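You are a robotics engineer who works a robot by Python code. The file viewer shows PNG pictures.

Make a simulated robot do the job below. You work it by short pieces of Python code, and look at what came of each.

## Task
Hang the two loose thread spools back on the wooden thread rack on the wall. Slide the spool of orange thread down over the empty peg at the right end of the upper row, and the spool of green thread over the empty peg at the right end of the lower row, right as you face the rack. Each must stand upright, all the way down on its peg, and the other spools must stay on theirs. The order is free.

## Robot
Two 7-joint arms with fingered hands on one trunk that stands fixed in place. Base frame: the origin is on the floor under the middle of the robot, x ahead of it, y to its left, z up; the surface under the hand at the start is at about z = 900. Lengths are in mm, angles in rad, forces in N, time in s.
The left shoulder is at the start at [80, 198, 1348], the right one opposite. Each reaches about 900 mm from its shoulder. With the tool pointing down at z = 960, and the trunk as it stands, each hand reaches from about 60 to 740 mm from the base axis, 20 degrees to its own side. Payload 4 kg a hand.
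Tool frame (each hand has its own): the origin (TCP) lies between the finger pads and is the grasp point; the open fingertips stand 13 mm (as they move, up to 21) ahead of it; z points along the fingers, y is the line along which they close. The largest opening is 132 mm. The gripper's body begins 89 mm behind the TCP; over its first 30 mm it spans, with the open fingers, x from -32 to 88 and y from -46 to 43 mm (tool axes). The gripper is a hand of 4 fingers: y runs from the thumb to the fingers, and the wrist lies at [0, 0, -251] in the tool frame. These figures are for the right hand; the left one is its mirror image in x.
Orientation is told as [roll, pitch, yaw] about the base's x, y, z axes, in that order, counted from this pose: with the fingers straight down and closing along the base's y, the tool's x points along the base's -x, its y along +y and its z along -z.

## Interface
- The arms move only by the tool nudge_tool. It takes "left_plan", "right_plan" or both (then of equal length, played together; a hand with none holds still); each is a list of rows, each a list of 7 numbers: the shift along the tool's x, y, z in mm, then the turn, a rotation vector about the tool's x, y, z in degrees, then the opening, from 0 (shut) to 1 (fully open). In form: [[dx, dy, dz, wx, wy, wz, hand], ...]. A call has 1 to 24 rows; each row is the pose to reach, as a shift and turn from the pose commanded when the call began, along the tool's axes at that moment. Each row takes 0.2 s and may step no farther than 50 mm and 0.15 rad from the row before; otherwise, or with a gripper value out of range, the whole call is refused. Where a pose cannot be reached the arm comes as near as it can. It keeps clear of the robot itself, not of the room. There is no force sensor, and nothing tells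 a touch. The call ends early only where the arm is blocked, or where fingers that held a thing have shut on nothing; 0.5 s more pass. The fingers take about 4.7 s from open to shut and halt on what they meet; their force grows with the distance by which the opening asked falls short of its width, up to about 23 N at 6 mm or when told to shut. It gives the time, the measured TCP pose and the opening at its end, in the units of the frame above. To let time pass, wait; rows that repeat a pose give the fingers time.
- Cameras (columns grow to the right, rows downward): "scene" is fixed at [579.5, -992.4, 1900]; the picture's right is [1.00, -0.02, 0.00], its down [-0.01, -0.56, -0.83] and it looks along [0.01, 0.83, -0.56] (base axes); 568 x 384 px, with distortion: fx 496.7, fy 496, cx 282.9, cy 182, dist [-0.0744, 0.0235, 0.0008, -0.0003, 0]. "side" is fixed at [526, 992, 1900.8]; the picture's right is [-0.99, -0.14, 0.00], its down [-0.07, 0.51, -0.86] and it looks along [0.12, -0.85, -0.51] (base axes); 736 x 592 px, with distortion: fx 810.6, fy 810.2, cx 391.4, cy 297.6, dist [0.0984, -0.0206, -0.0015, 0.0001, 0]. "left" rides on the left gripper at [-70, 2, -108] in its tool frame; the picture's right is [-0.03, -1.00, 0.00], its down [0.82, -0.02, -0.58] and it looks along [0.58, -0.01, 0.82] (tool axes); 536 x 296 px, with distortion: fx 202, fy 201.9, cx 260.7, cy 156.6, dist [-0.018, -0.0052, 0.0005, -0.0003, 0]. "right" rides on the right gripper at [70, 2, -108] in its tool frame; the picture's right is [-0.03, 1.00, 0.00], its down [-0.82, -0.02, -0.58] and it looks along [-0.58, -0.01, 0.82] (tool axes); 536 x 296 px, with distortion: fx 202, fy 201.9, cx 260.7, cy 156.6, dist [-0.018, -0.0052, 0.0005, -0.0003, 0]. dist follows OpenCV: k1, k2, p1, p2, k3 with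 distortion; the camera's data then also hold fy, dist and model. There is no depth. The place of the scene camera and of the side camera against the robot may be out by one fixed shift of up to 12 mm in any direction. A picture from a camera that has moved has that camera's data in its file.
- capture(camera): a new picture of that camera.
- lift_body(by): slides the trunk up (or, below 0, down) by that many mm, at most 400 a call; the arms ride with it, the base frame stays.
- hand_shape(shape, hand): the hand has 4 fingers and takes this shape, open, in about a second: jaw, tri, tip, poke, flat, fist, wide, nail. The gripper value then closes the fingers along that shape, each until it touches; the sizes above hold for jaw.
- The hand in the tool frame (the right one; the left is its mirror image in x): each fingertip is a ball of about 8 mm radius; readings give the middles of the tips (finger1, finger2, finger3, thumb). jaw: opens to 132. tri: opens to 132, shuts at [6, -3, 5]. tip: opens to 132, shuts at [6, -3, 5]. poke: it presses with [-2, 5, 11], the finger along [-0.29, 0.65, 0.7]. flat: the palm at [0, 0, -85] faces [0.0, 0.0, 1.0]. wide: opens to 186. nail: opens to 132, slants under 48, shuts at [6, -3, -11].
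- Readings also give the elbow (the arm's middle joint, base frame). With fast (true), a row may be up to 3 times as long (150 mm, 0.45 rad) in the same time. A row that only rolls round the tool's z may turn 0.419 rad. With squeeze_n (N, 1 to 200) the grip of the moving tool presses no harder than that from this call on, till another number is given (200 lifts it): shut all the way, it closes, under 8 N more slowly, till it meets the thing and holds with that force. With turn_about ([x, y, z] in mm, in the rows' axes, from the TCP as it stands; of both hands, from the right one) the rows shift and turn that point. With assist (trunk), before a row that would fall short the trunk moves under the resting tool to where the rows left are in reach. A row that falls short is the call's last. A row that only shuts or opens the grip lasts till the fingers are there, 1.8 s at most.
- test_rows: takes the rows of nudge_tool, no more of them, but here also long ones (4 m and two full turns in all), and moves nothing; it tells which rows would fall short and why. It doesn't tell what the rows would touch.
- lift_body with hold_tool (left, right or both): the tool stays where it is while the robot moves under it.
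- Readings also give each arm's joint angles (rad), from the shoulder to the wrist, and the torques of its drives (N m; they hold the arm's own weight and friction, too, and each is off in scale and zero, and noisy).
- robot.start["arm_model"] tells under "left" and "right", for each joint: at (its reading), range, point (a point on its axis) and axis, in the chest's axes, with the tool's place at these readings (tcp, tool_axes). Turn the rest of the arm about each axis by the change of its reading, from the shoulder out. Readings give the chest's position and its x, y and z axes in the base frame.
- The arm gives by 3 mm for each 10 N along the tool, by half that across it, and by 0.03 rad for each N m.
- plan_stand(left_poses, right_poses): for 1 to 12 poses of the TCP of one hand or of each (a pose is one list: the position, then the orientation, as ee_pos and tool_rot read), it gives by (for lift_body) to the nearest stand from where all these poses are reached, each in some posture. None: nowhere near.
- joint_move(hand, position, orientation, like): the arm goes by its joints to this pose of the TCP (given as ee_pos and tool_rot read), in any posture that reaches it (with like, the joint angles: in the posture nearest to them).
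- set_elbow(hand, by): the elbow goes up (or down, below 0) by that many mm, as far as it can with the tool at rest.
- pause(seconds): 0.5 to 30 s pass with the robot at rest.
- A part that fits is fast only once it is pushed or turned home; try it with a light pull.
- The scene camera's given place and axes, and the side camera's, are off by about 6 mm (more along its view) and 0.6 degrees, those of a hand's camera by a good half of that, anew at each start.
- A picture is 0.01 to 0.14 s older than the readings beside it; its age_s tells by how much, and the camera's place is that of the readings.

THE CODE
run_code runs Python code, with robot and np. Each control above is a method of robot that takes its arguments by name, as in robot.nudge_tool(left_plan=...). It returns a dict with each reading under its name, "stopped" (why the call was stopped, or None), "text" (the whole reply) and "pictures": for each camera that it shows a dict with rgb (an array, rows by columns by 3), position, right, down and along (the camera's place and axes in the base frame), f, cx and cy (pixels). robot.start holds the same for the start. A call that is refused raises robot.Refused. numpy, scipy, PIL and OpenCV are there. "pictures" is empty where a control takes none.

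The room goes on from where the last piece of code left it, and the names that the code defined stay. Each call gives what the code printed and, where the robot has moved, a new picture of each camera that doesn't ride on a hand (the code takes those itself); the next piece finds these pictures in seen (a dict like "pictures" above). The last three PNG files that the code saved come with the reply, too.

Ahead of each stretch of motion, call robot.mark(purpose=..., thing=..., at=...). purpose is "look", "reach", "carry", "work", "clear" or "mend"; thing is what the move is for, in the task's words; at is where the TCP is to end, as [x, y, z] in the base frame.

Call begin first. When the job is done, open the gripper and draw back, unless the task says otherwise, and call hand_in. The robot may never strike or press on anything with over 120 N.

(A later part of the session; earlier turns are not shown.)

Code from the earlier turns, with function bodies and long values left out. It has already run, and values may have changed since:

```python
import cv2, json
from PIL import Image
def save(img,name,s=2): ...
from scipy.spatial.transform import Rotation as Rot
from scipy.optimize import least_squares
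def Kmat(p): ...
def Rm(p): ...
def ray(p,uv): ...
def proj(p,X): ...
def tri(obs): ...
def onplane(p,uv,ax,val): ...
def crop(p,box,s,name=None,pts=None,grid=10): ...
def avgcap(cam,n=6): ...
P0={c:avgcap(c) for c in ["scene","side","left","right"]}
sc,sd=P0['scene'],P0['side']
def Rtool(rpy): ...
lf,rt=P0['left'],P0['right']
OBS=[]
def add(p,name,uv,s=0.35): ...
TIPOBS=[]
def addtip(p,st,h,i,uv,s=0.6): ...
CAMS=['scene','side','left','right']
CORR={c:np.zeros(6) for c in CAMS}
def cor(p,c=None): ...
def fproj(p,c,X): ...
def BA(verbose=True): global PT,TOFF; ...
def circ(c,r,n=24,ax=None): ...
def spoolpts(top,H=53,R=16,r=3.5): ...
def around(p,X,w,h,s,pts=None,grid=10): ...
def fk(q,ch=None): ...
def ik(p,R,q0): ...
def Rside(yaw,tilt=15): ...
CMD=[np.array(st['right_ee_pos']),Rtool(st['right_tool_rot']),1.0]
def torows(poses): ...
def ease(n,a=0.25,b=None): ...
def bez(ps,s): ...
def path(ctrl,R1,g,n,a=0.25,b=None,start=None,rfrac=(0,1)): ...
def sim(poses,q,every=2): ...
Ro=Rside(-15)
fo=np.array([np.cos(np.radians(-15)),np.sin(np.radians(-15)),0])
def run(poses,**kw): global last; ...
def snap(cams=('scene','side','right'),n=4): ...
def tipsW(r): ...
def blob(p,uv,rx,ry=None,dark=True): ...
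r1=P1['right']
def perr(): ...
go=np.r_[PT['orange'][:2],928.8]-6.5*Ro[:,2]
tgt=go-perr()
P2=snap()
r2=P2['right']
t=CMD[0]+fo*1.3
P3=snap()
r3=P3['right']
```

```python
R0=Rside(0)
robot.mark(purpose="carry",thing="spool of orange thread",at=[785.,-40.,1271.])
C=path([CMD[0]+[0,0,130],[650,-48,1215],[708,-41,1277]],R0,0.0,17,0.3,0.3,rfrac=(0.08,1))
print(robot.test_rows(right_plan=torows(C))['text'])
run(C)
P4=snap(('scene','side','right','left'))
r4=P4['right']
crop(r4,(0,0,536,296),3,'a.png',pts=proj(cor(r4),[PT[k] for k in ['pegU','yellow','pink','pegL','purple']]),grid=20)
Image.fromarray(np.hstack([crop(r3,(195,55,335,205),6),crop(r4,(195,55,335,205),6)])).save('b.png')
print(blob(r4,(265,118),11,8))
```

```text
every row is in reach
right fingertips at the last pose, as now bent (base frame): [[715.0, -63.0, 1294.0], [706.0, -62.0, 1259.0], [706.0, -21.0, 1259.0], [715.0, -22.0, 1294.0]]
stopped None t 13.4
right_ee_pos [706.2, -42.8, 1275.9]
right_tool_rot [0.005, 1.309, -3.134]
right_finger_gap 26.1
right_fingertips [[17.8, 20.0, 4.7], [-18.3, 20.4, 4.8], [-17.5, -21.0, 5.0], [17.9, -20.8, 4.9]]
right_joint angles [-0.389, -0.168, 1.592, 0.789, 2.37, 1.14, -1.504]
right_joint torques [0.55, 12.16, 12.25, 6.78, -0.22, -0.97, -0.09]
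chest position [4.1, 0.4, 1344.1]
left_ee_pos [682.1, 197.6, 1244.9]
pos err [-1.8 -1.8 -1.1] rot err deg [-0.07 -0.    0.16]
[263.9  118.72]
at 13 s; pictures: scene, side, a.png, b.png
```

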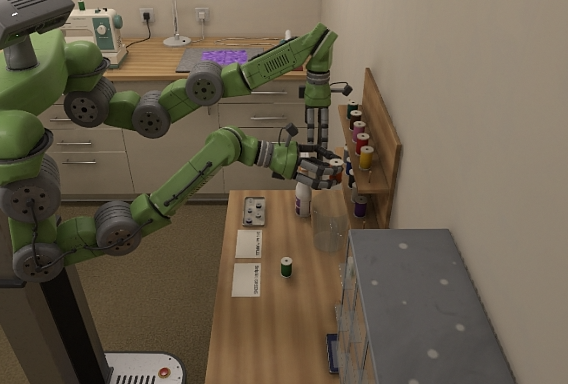

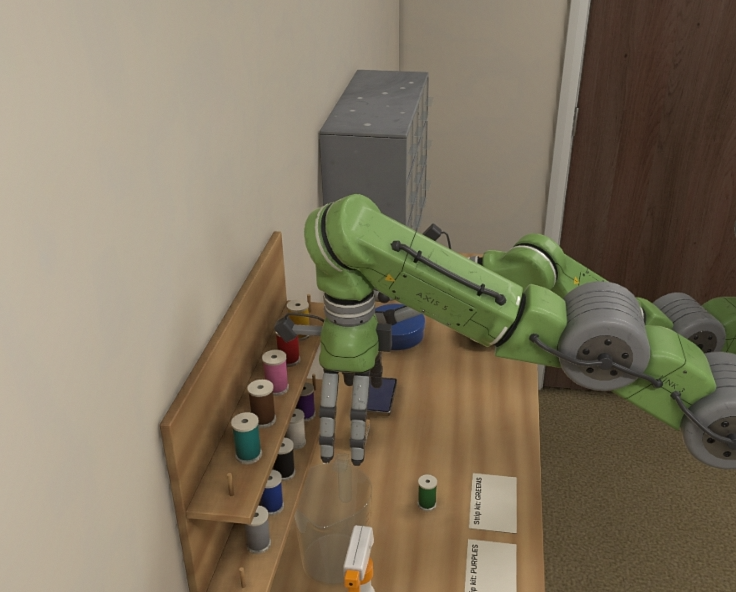

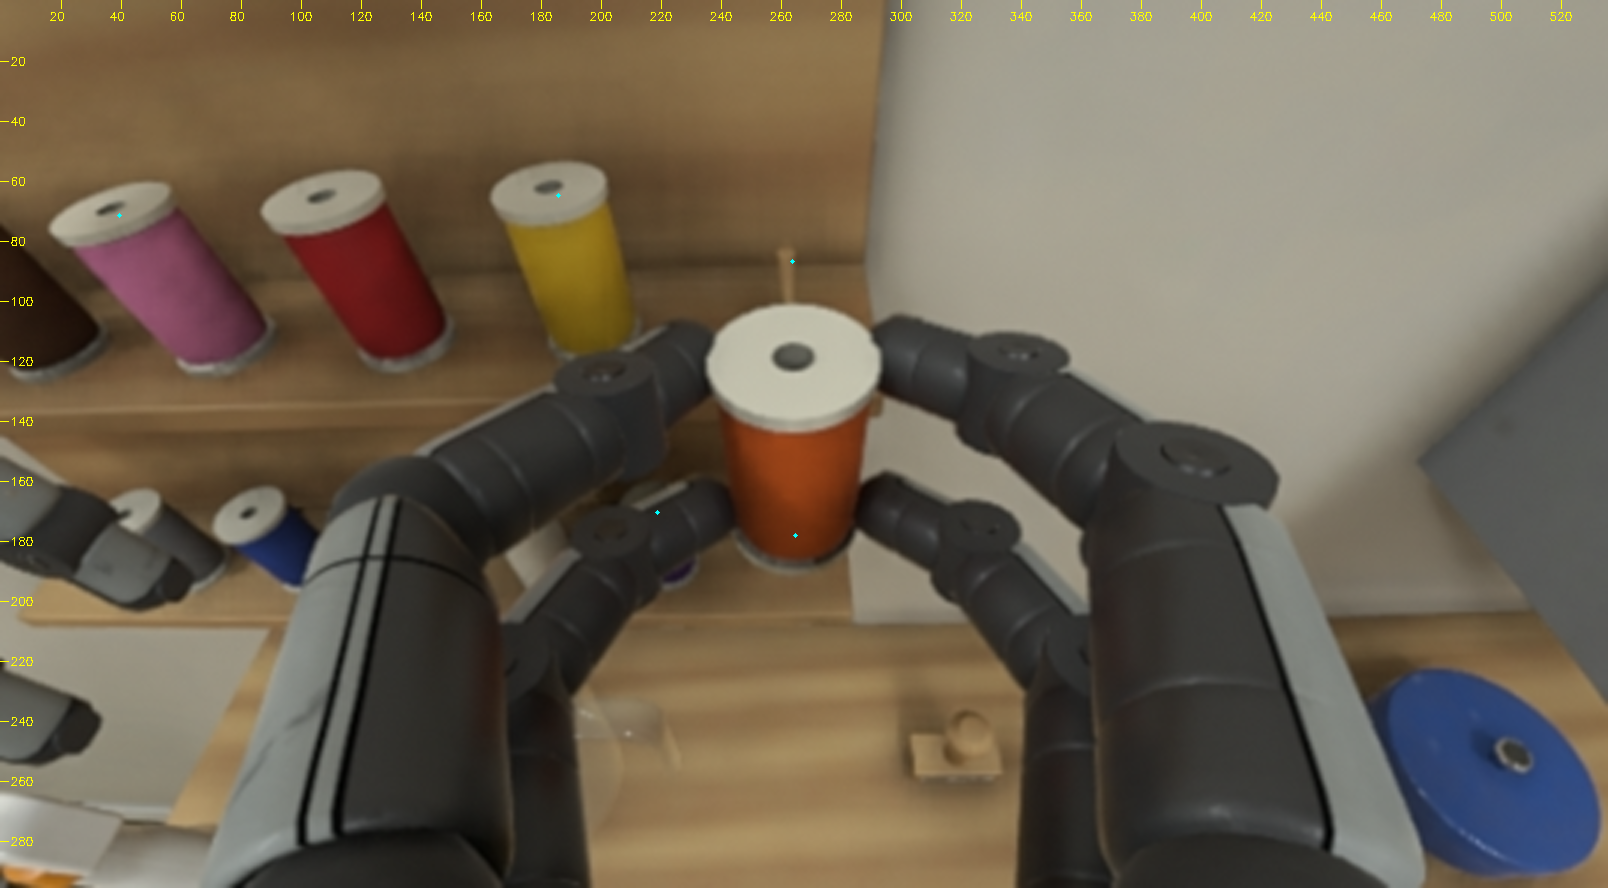

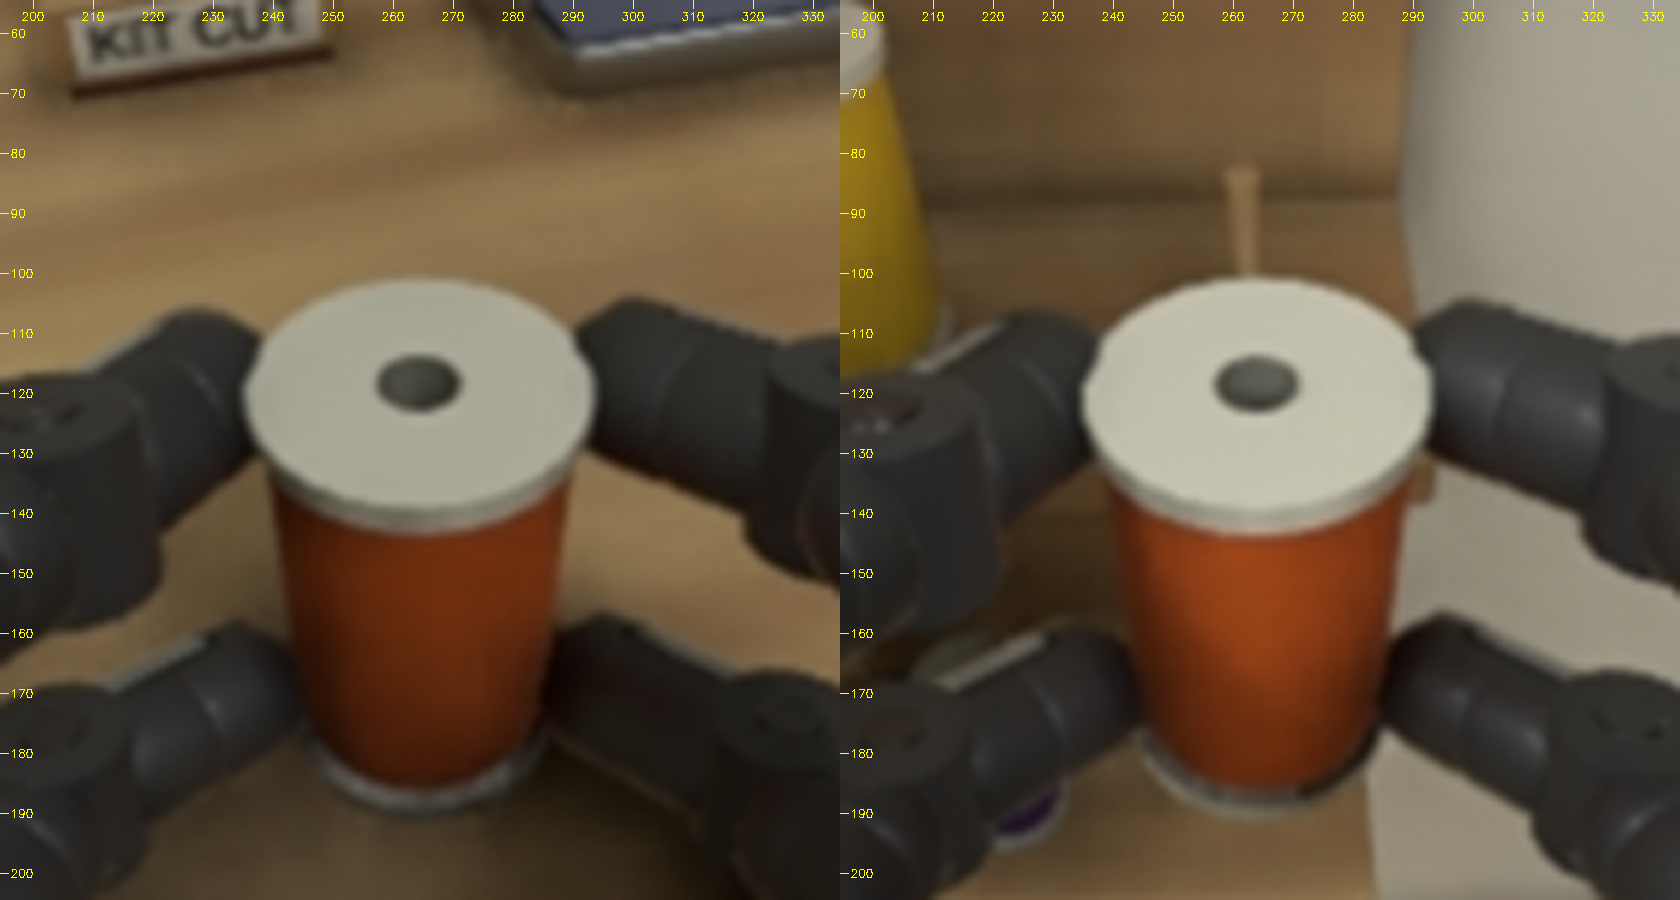

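```python
# each hand picture gets its own small pose error
HP=[]
def newpic(p,name):
    p['cam']=name;CAMS.append(name);HP.append(name);CORR[name]=CORR['right'].copy()
TIPOBS=[((dict(t[0]),)+t[1:]) if t[0] is r1 else (t[:5]+(t[5]*1.6,)) for t in TIPOBS]
newpic(rt,'r0');newpic(r1,'r1');newpic(r2,'r2');newpic(r4,'r4')
ROWU=['pegU','yellow','red','pink','brown','teal','pegUleft'];ROWL=['pegL','purple','white','black','blue','grey','pegLleft']
def BA(show=()):
    global PT,TOFF
    names=sorted({o[1] for o in OBS})
    names=[n for n in names if sum(o[1]==n for o in OBS)>1 or n in ROWU+ROWL]
    X0=[PT[n] if n in PT else (tri([(cor(o[0]),o[2]) for o in OBS if o[1]==n])[0] if n not in ROWU+ROWL else [onplane(cor(o[0]),o[2],0,791.) for o in OBS if o[1]==n][0]) for n in names]
    obs=[o for o in OBS if o[1] in names];m=6*len(CAMS)
    def unpack(v): return {c:v[6*i:6*i+6] for i,c in enumerate(CAMS)},v[m:m+2],v[m+2:m+5],v[m+5:m+12],{n:v[m+12+3*i:m+15+3*i] for i,n in enumerate(names)}
    def res(v):
        C,to,sh,rk,X=unpack(v);r=[]
        for p,n,uv,s in obs: r+=list((fproj(p,C[p['cam']],X[n])-uv)/s)
        for p,pos,R,t,uv,s in TIPOBS: r+=list((fproj(p,C[p['cam']],pos+R@(t+[0,np.sign(t[1])*to[0],to[1]]))-uv)/s)
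        for c in CAMS:
            if c in('scene','side'): r+=list((C[c][:3]-P0[c]['R_'].T@sh)/[4,4,7])+list(C[c][3:]/0.008)
            elif c in HP: r+=list((C[c]-C['right'])/[1.3,1.3,1.3,.004,.004,.004])
            else: r+=list(C[c][:3]/[2,2,4])+list(C[c][3:]/0.004)
        r+=list(to/1.5)+list(sh/6)
        for grp in [['pG_fr','pG_nr','pG_fl','pG_nl','pP_fr','pP_nr'],['d1','d2','d3','d4','d5','d6','d7'],['green','orange'],['ink_fl','ink_fr','ink_nl','ink_nr']]:
            z=np.array([X[n][2] for n in grp if n in X]); r+=list((z-z.mean())/0.2)
        for j,row in enumerate([ROWU,ROWL]):
            for i,n in enumerate(row):
                if n in X: r+=list((X[n]-[rk[0]+i*rk[3],rk[1]+i*rk[4],rk[2]-j*rk[5]-n.startswith('peg')*rk[6]])/([.1,.1,.1] if n.startswith('peg') else [.35,.35,.1]))
        return np.array(r)
    v0=np.concatenate([CORR[c] for c in CAMS]+[np.zeros(5),[791,-40,1291,0,64.8,149,22]]+X0)
    s=least_squares(res,v0,x_scale='jac',loss='soft_l1',f_scale=2,max_nfev=15)
    C,TOFF,sh,rk,PT=unpack(s.x); CORR.update(C)
    for c in CAMS: print(c,C[c][:3],np.degrees(C[c][3:]))
    print('tipoff',TOFF,'rack',rk,'cost',s.cost,len(s.fun)-len(v0))
    for n in show: print(n,PT[n])
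    for i,o in enumerate(obs):
        e=s.fun[2*i:2*i+2]
        if np.abs(e).max()>2: print('  res',o[0]['cam'],o[1],e*o[3])
add(r2,'orange',(265.02,116.6),.3)
for n,uv,r in [('yellow',(182.5,62),(7.5,3.8)),('red',(106.8,65),(8,4)),('pink',(36.5,69.3),(8,4.5)),('blue',(82.3,170.6),(5.5,4.5))]:
    b=blob(r4,uv,*r);print(n,b);add(r4,n,b,.3)
add(r4,'pegU',(261.5,83.7),.35);add(r4,'grey',(41,171),.8)
add(sc,'red',blob(sc,(362.5,135.4),2.8,2),.15)
for n,uv in [('white',(293.4,414.7)),('black',(282.0,444.4)),('blue',(269.7,477.3)),('grey',(255.8,514.1)),('pegLleft',(241.2,568.4))]: add(sd,n,uv,.35)
BA(ROWU+ROWL+['green','orange'])
crop(r2,(0,0,536,296),3,'a.png',pts=proj(cor(r2),[PT[k] for k in ['green','ink_fl','ink_fr','ink_nl','ink_nr','pG_fr']]),grid=20)
crop(P4['scene'],(300,135,400,205),12,'b.png')
crop(r4,(0,40,300,140),5,'c.png',pts=proj(cor(r4),np.vstack([spoolpts(PT[k],51,15.7,3.8) for k in ['yellow','red','pink']]+[circ(PT['pegU'],2.5,6)])))
```

```text
yellow [182.39  61.91]
red [106.33  65.11]
pink [36.13 69.19]
blue [ 82.37 170.5 ]
scene [-4.32  5.4  -1.53] [-0.45 -0.1  -0.44]
side [ 6.9  -0.34  3.95] [-0.12 -0.14  0.2 ]
left [2.56 0.78 6.14] [-0.03  0.19  0.14]
right [-2.55 -2.64  5.99] [-0.23 -0.16 -0.16]
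r0 [-2.95 -2.78  5.94] [-0.25 -0.18 -0.31]
r1 [-2.82 -3.01  6.62] [-0.25 -0.21 -0.17]
r2 [-2.65 -1.7   6.22] [-0.3  -0.17 -0.16]
r4 [-1.3  -1.59  6.55] [-0.54 -0.16 -0.07]
tipoff [0.31 2.14] rack [ 791.1   -40.04 1291.24    0.01   64.77  149.13   22.02] cost 29.87291601940981 178
pegU [ 791.11  -40.03 1269.23]
yellow [ 791.11   24.61 1291.26]
red [ 790.99   89.52 1291.24]
pink [ 791.25  154.01 1291.23]
brown [ 791.09  219.05 1291.25]
teal [ 791.13  283.82 1291.25]
pegUleft [ 791.14  348.6  1269.22]
pegL [ 791.11  -40.03 1120.09]
purple [ 790.98   24.62 1142.1 ]
white [ 791.09   89.51 1142.11]
black [ 791.14  154.3  1142.11]
blue [ 791.1   219.02 1142.11]
grey [ 791.04  283.84 1142.1 ]
pegLleft [ 791.16  348.62 1120.08]
green [600.59  -0.17 951.66]
orange [ 560.78 -149.83  951.58]
at 13 s; pictures: a.png, b.png, c.png
```

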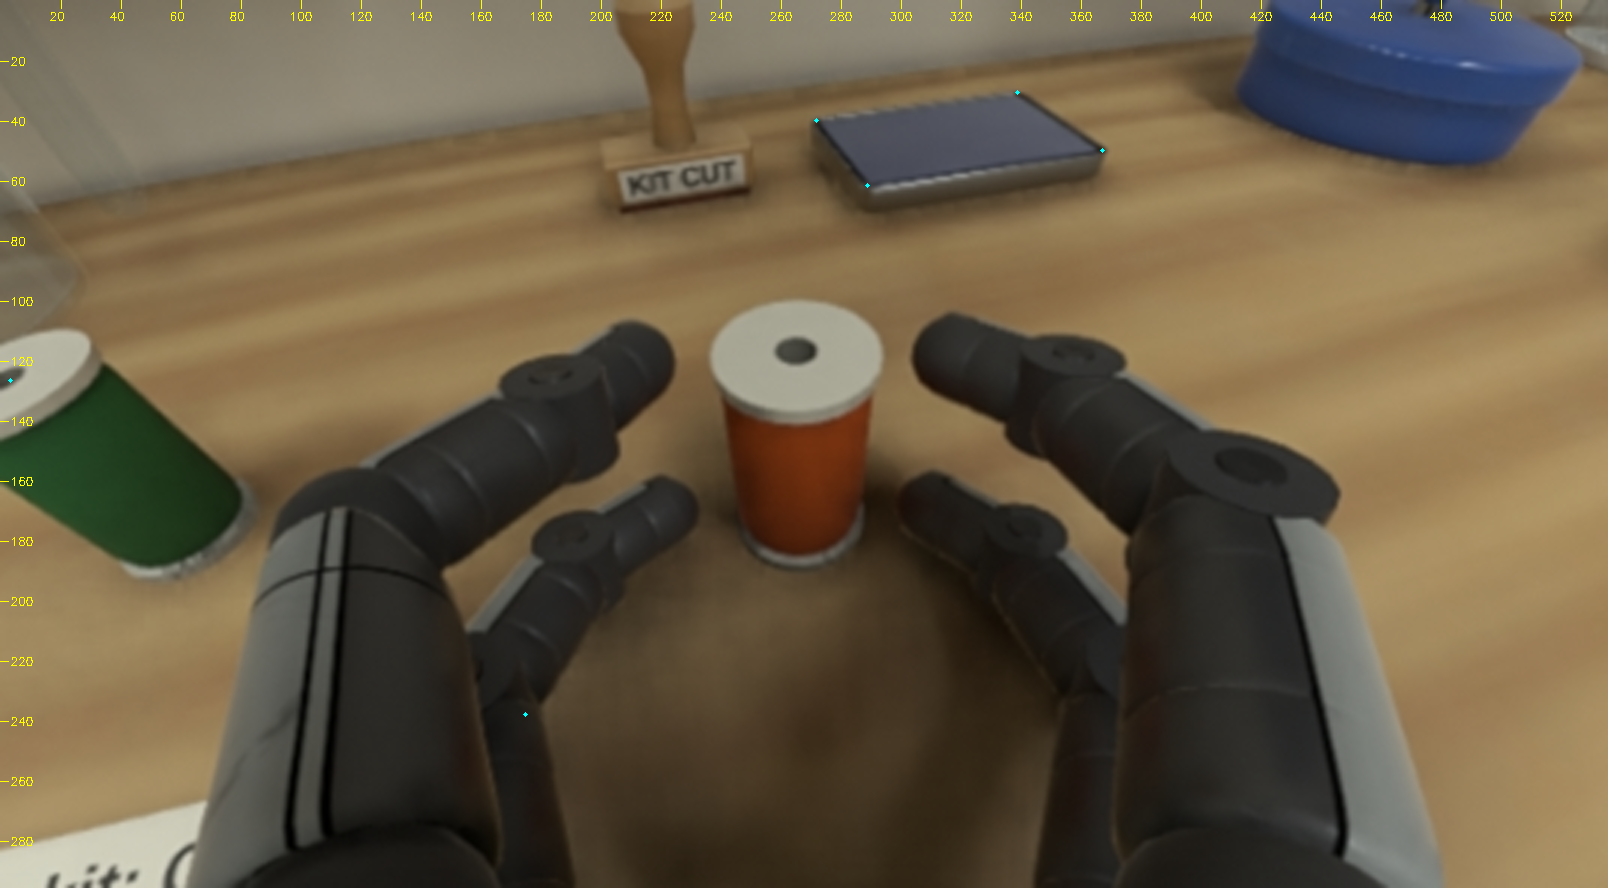

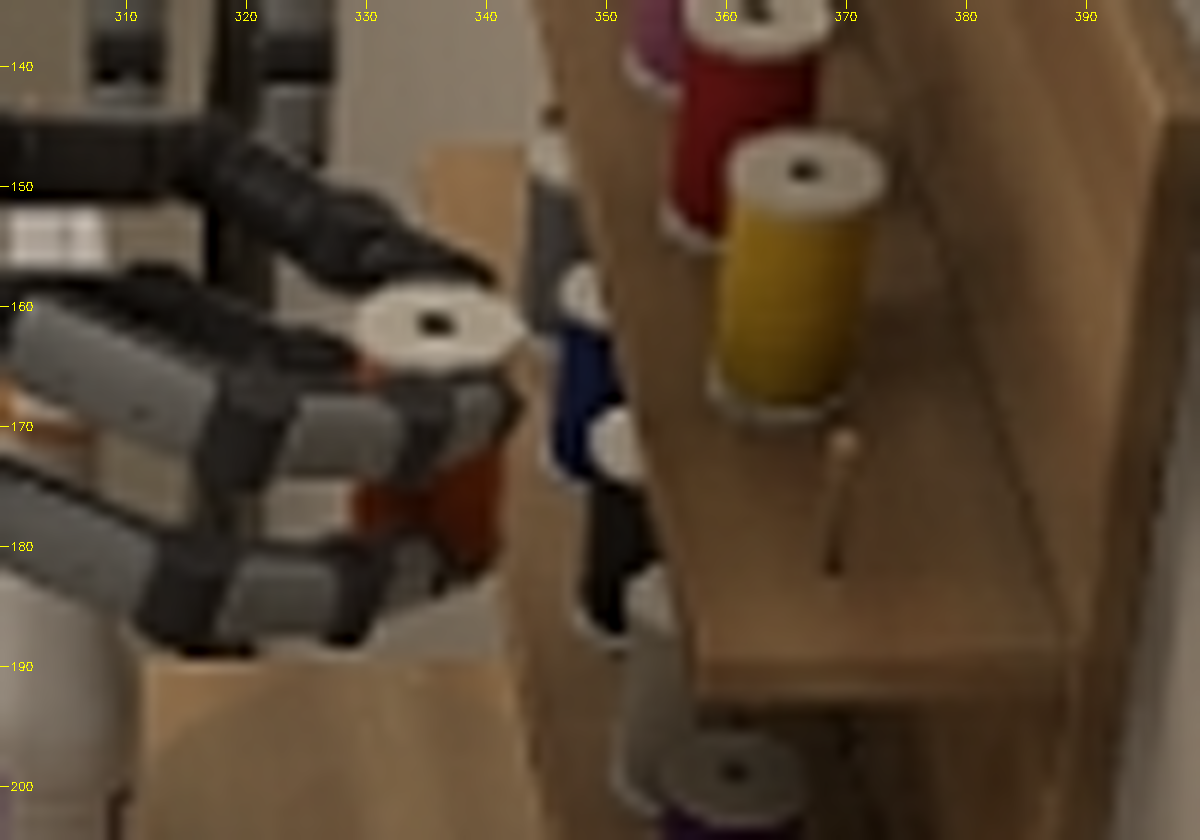

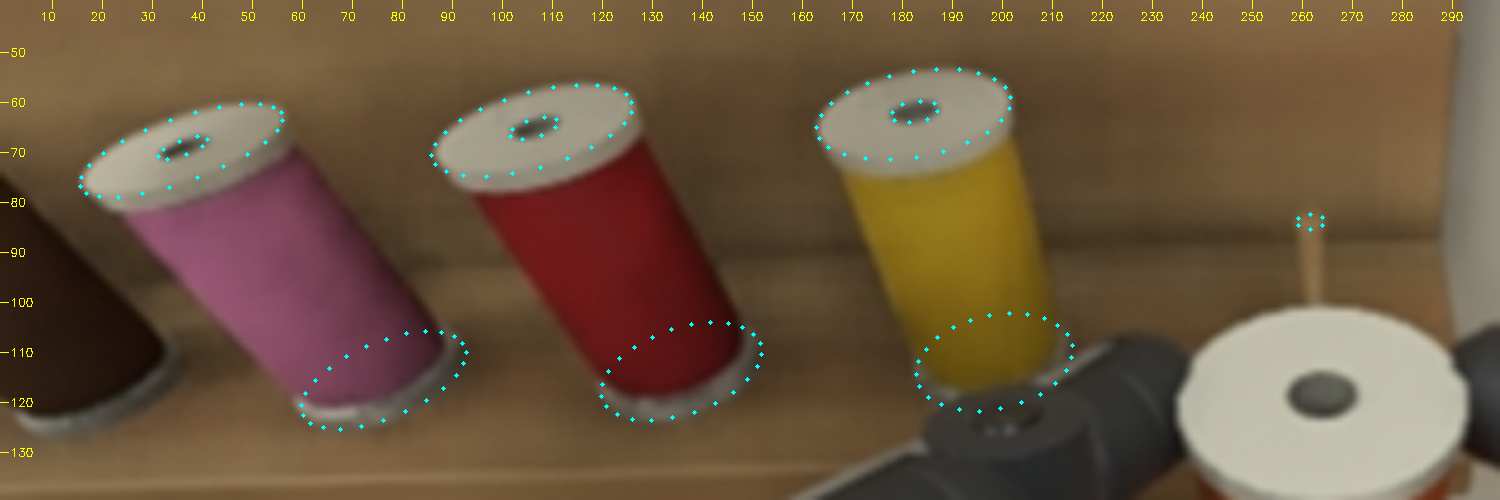

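```python
from scipy.ndimage import map_coordinates, gaussian_filter1d
def cproj(p,Xc): return cv2.projectPoints(np.array(Xc,float).reshape(-1,1,3),np.zeros(3),np.zeros(3),Kmat(p),np.array(p['dist'],float))[0].reshape(-1,2)
def curves(top,dn,sh):
    R,rh,tf,rb,hb=sh
    e1=-top-dn*(-top@dn);D=np.linalg.norm(e1);e1/=D;e2=np.cross(dn,e1)
    def arc(h,r,a0,a1,n): 
        a=np.radians(np.linspace(a0,a1,n));return top+dn*h+r*(np.outer(np.cos(a),e1)+np.outer(np.sin(a),e2))
    def line(s):
        a=s*np.arccos(rb/D);return top+np.outer(np.linspace(16,34,12),dn)+rb*(np.cos(a)*e1+np.sin(a)*e2)
    return [arc(0,R,125,235,24),arc(0,R,84,94,4),arc(0,R,-94,-84,4),arc(0,rh,0,345,24),arc(tf,R,-60,60,20),line(1),line(-1),arc(hb,rb,-55,55,20)]
def fitspool(p,top,dn,sh,fitshape=False,dn0=None):
    img=p['rgb'].astype(float);top=np.array(top,float);dn=np.array(dn,float);sh=np.array(sh,float)
    for it in range(4):
        E=[];N=[]
        for k,c in enumerate(curves(top,dn,sh)):
            uv=cproj(p,c);t=np.gradient(uv,axis=0);t/=np.linalg.norm(t,axis=1)[:,None];n=np.c_[-t[:,1],t[:,0]]
            w=3.5 if it==0 else 2.2
            s=np.arange(-w,w+.01,.1)
            for a,b in zip(uv,n):
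                q=a+np.outer(s,b);I=np.array([map_coordinates(img[...,ch],[q[:,1],q[:,0]],order=1) for ch in range(3)])
                if k>=4: I=I-I.mean(0)
                g=np.linalg.norm(gaussian_filter1d(I,6,axis=1,order=1,mode='nearest'),axis=0)
                ww=np.clip(g-.6*g.max(),0,None);E.append(a+b*(ww@s)/ww.sum());N.append(b)
        E=np.array(E);N=np.array(N)
        def un(v):
            if fitshape: return top+[v[5],v[6],0],dn,v[:5]
            return top+v[:3],Rot.from_rotvec(v[3:6]).apply(dn),sh
        def f(v):
            r=((cproj(p,np.vstack(curves(*un(v))))-E)*N).sum(1)
            return r if fitshape else np.r_[r,v[3:6]*.5]
        s=least_squares(f,np.r_[sh,0,0] if fitshape else np.zeros(6),loss='soft_l1',f_scale=.3);top,dn,sh=un(s.x)
    return top,dn,sh,E,np.std(s.fun)
q=cor(r2);Rc=Rm(q)
t2,d2,SH,E2,e=fitspool(r2,Rc.T@(PT['orange']-q['position']),Rc.T@[0,0,-1.],[15.7,3.8,3,14.5,48],True);print(t2,d2,SH,e)
H=SH[4]+SH[2]
def held(p,t,d):
    t,d,_,E,e=fitspool(p,t,d,SH);q=cor(p);Rc=Rm(q)
    top=q['position']+Rc@t;dn=Rc@d
    print('cam top',t,'cam bot',t+H*d,'| world top',top,'bottom',top+H*dn,'lean deg',np.degrees(dn[:2]),'rms',round(e,2));return t,d,top,top+H*dn,E
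_=held(r2,t2,d2)
t4,d4,top4,bot4,E4=held(r4,t2+[-.5,1,-.5],d2)
print(H,proj(cor(sc),top4),blob(P4['scene'],(335.8,161.4),2.8,2))
Image.fromarray(np.hstack([crop(r2,(225,90,305,200),9,pts=E2),crop(r4,(225,90,305,200),9,pts=E4)])).save('a.png')
```

```text
[  2.34 -22.11 111.1 ] [0.03 0.64 0.77] [15.68  3.81  3.25 14.52 46.72] 0.14688757769433586
cam top [  2.3  -22.11 111.1 ] cam bot [  3.91   9.71 149.6 ] | world top [ 560.86 -149.77  951.65] bottom [ 560.84 -149.94  901.67] lean deg [-0.02 -0.19] rms 0.14
cam top [  1.79 -20.75 109.74] cam bot [  2.71  10.46 148.76] | world top [ 711.35  -41.4  1296.27] bottom [ 711.83  -41.07 1246.3 ] lean deg [0.55 0.39] rms 0.15
49.97298323248751 [[336.34 161.63]] [335.84 161.55]
at 13 s; pictures: a.png
```

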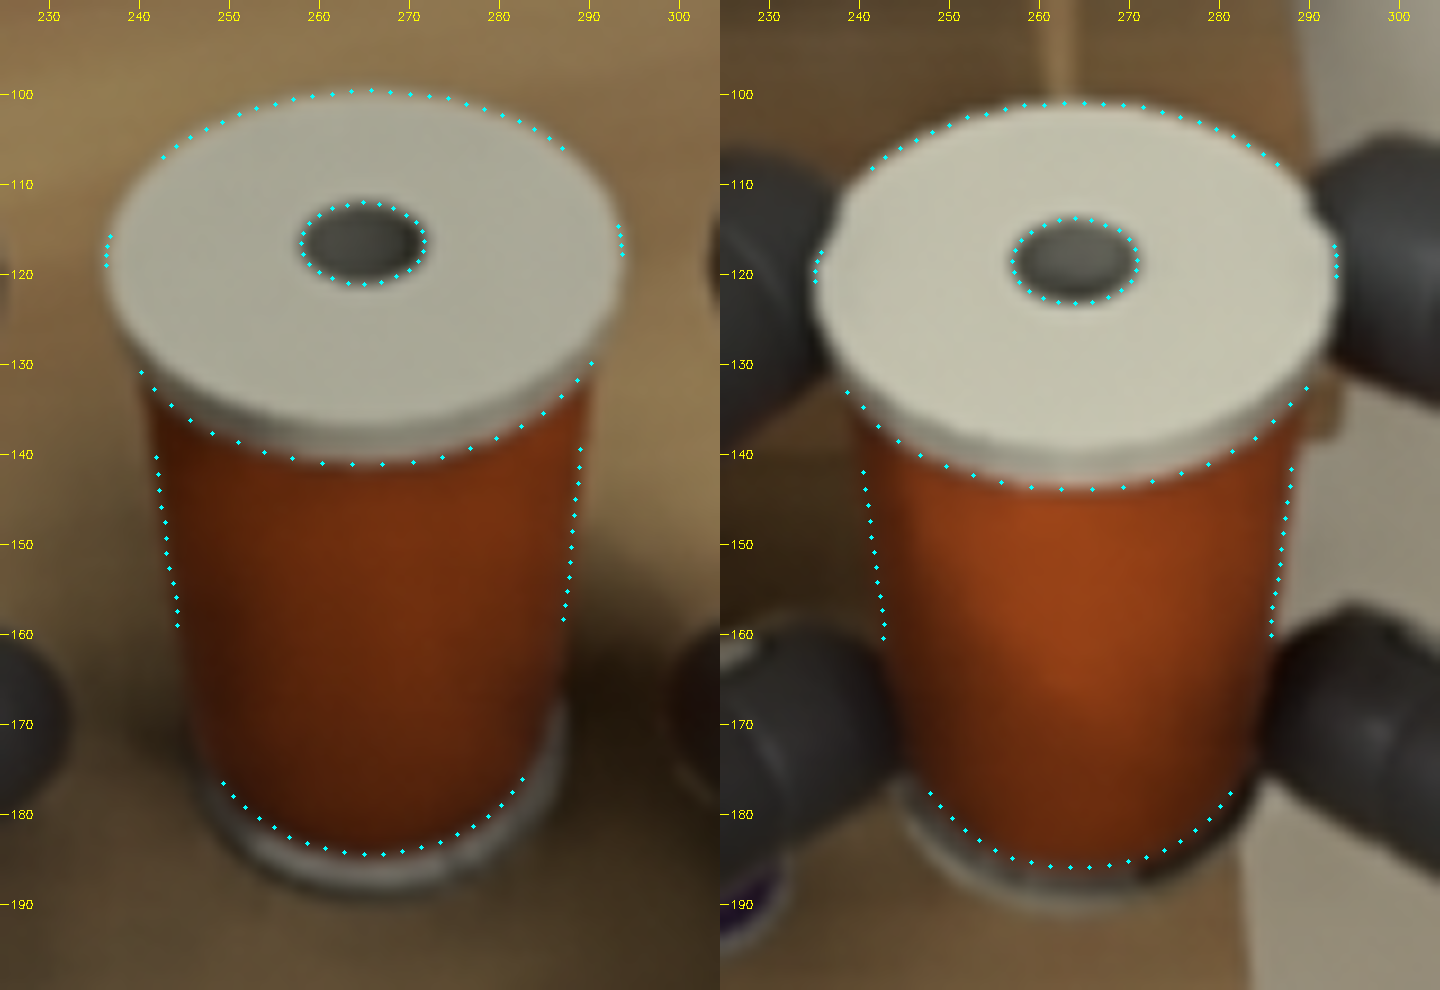

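```python
dl=np.array([80.1,1.05,28.])
D=path([CMD[0]+[15,0,34],CMD[0]+[50,1,38],CMD[0]+dl],R0,0.0,8,0.3,0.5)
for p,_,_ in D: print(p-CMD[0]+bot4)
run(D)
P5=snap()
r5=P5['right'];newpic(r5,'r5');CORR['r5']=CORR['r4'].copy()
crop(r5,(0,0,536,296),3,'a.png',pts=proj(cor(r5),[PT[k] for k in ['pegU','yellow','red','pink']]),grid=20)
Image.fromarray(np.hstack([crop(P5['scene'],(335,125,405,195),12),crop(P5['side'],(275,240,345,310),12)])).save('b.png')
```

```text
[ 713.58  -41.06 1249.96]
[ 720.24  -41.   1260.11]
[ 735.17  -40.76 1272.39]
[ 753.58  -40.43 1278.35]
[ 770.56  -40.18 1278.79]
[ 782.57  -40.06 1276.91]
[ 789.62  -40.02 1275.04]
[ 791.93  -40.02 1274.3 ]
stopped None t 15.3
right_ee_pos [785.4, -39.4, 1306.8]
right_tool_rot [0.006, 1.308, -3.136]
right_finger_gap 26.1
right_fingertips [[17.8, 20.0, 4.7], [-18.3, 20.4, 4.8], [-17.5, -21.0, 5.0], [17.9, -20.8, 4.9]]
right_joint angles [-0.332, 0.286, 1.354, 0.531, 2.443, 1.07, -1.513]
right_joint torques [0.63, 16.88, 12.65, 6.98, -0.18, -1.12, -0.06]
chest position [5.0, 1.4, 1344.6]
left_ee_pos [681.1, 198.2, 1245.4]
pos err [-2.7   0.55  1.8 ] rot err deg [-0.09  0.06 -0.01]
at 15 s; pictures: scene, side, a.png, b.png
```

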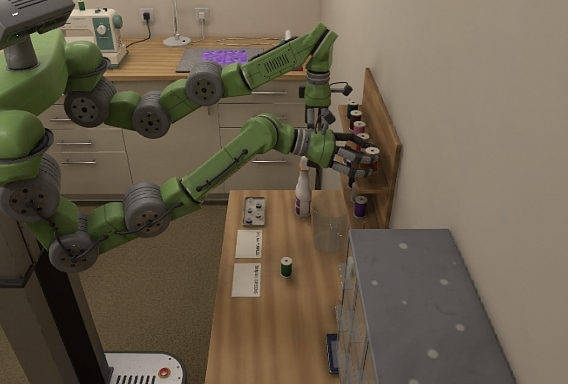

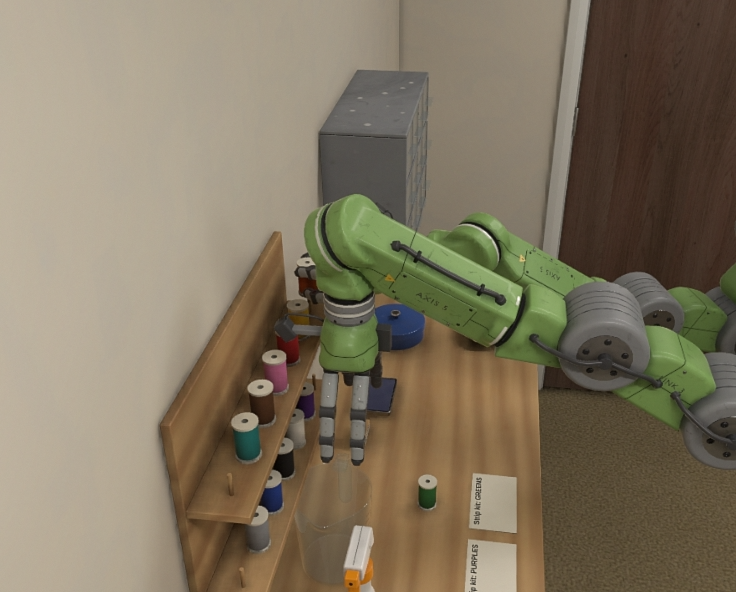

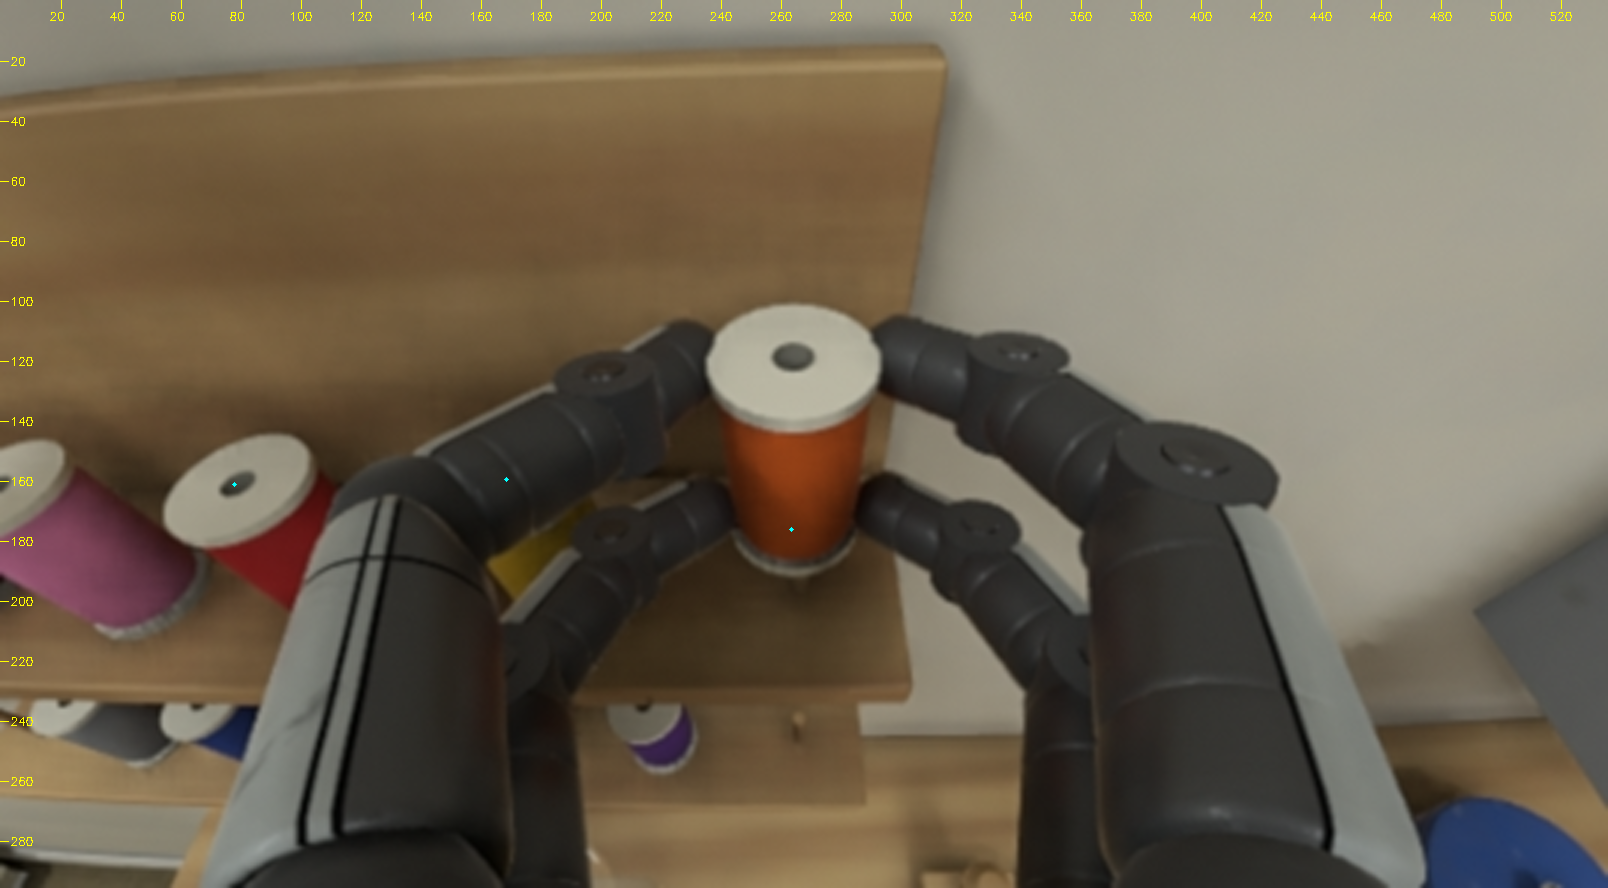

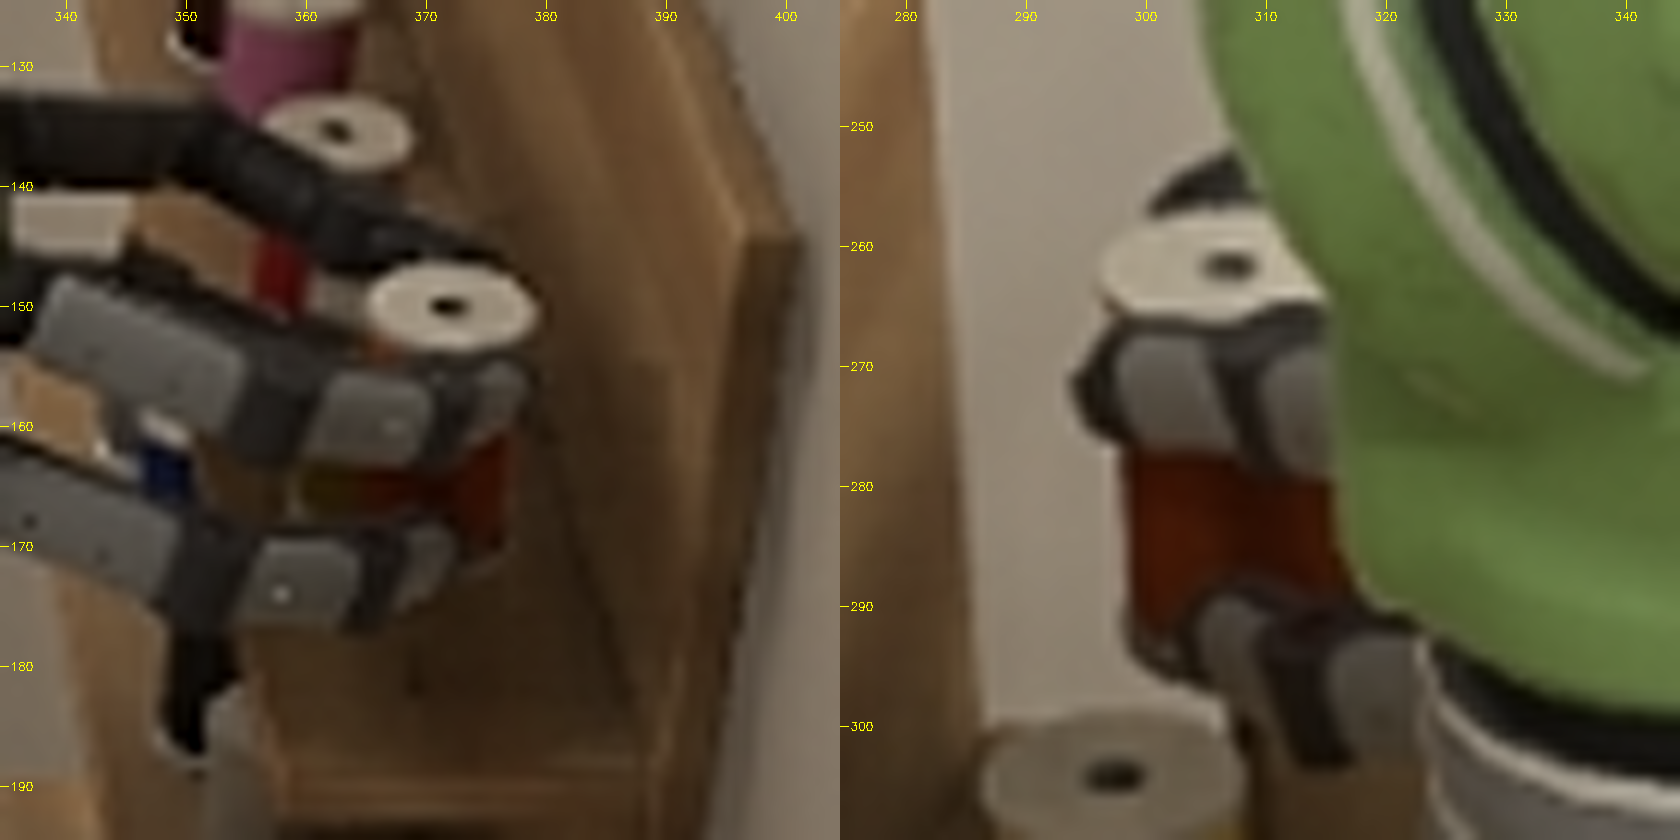

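```python
a=blob(P5['scene'],(372,150),2.8,2);b=blob(P5['side'],(307,261.6),4,2.6)
T5=tri([(cor(sc),a),(cor(sd),b)]);print(a,b,T5)
add(r5,'red',blob(r5,(79.2,160.7),9,7),.3);add(r5,'pegL',(265.7,238.7),.5);add(r5,'purple',(214.4,234.8),.5);add(r5,'blue',(65.7,234.3),.7);add(r5,'grey',(21,233.8),.8)
BA(['pegU','pegL'])
t5,d5,top5,bot5,E5=held(r5,t4,d4)
crop(r5,(190,150,320,275),8,'a.png',pts=proj(cor(r5),np.vstack([PT['pegL'],PT['purple'],circ(PT['pegU']-[0,0,28],2.5,6)])))
```

```text
[371.93 150.11] [307.   261.74] (array([ 789.89,  -40.07, 1326.  ]), [0.0, 0.0])
scene [-5.06  3.9  -5.57] [-0.45 -0.08 -0.43]
side [ 6.07 -0.66 -0.21] [-0.08 -0.1   0.21]
left [1.67 1.29 5.32] [-0.04  0.23  0.18]
right [-2.63 -2.21  4.88] [-0.18 -0.14 -0.1 ]
r0 [-3.25 -2.23  4.78] [-0.23 -0.19 -0.27]
r1 [-2.7  -2.93  5.46] [-0.22 -0.19 -0.13]
r2 [-2.53 -1.57  5.  ] [-0.22 -0.13 -0.1 ]
r4 [-1.35 -2.06  4.83] [-0.41 -0.16 -0.08]
r5 [-2.95 -1.8   5.42] [-0.13 -0.08  0.02]
tipoff [0.46 1.5 ] rack [ 791.41  -39.96 1292.84    0.02   65.02  149.73   22.02] cost 29.227759871507203 188
pegU [ 791.41  -39.96 1270.82]
pegL [ 791.43  -39.95 1121.09]
cam top [  1.79 -20.75 109.81] cam bot [  2.66  10.47 148.83] | world top [ 790.79  -39.63 1327.2 ] bottom [ 791.64  -39.35 1277.23] lean deg [0.97 0.32] rms 0.15
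at 15 s; pictures: a.png
```

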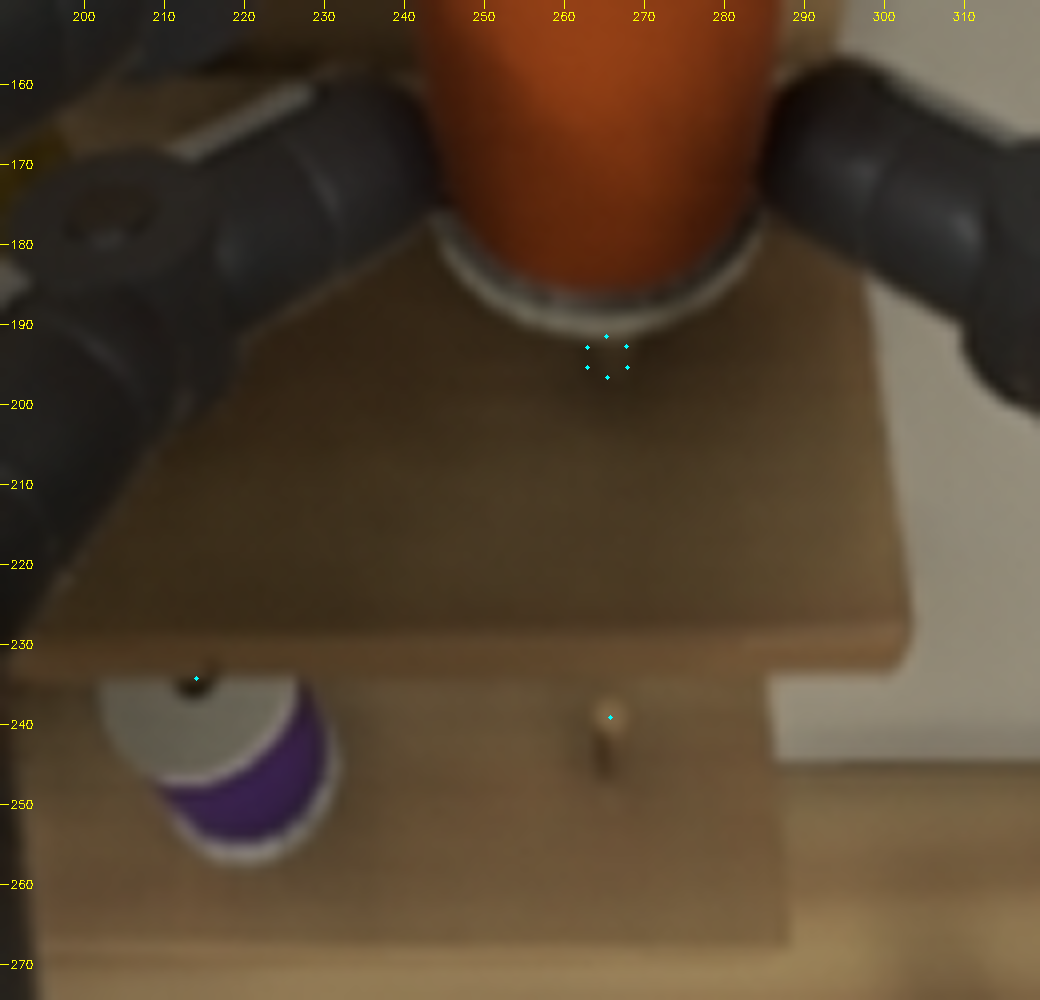

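```python
q=cor(r2);Rc=Rm(q)
t2,d2,SH,E2,e=fitspool(r2,Rc.T@(PT['orange']-q['position']),Rc.T@[0,0,-1.],SH,True);H=SH[4]+SH[2];print(SH,H)
t5,d5,top5,bot5,E5=held(r5,t5,d5);print(tri([(cor(sc),a),(cor(sd),b)]),PT['pegU'])
run(path([CMD[0]+[0,-.4,-3],CMD[0]+[0,-.4,-13]],R0,0.0,6,0.2,0.3))
P6=snap()
r6=P6['right'];r6['cam']='r5'
t6,d6,top6,bot6,E6=held(r6,t5,d5)
def fixedtop(S,guess):
    a=blob(S['scene'],proj(cor(sc),guess)[0],2.8,2);b=blob(S['side'],proj(cor(sd),guess)[0],4,2.6)
    return tri([(cor(sc),a),(cor(sd),b)])
print(fixedtop(P6,top6))
Image.fromarray(np.hstack([crop(r5,(195,85,335,235),6),crop(r6,(195,85,335,235),6)])).save('a.png')
Image.fromarray(np.hstack([crop(P6['scene'],(335,125,405,195),12),crop(P6['side'],(275,250,345,320),12)])).save('b.png')
```

```text
[15.75  3.83  3.28 14.57 46.84] 50.12787400507366
cam top [  1.8  -20.84 110.26] cam bot [  2.67  10.52 149.35] | world top [ 791.14  -39.63 1326.91] bottom [ 791.93  -39.35 1276.79] lean deg [0.9  0.32] rms 0.15
(array([ 790.15,  -39.74, 1327.64]), [0.0, 0.0]) [ 791.41  -39.96 1270.82]
stopped None t 16.7
right_ee_pos [785.3, -41.8, 1293.5]
right_tool_rot [0.003, 1.31, -3.138]
right_finger_gap 25.7
right_fingertips [[17.8, 20.0, 4.7], [-18.3, 20.4, 4.8], [-17.5, -21.0, 5.0], [17.9, -20.8, 4.9]]
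right_joint angles [-0.328, 0.255, 1.349, 0.546, 2.449, 1.047, -1.499]
right_joint torques [0.6, 17.28, 12.17, 6.62, -0.26, -1.1, -0.02]
chest position [4.9, 1.3, 1344.6]
left_ee_pos [681.1, 198.2, 1245.4]
pos err [-2.8  -1.45  1.5 ] rot err deg [-0.04 -0.06  0.04]
cam top [  1.78 -20.82 110.15] cam bot [  2.66  10.56 149.23] | world top [ 790.9   -40.41 1313.73] bottom [ 791.69  -40.04 1263.61] lean deg [0.9  0.42] rms 0.17
(array([ 789.98,  -41.28, 1315.23]), [0.0, 0.0])
at 17 s; pictures: scene, side, a.png, b.png
```

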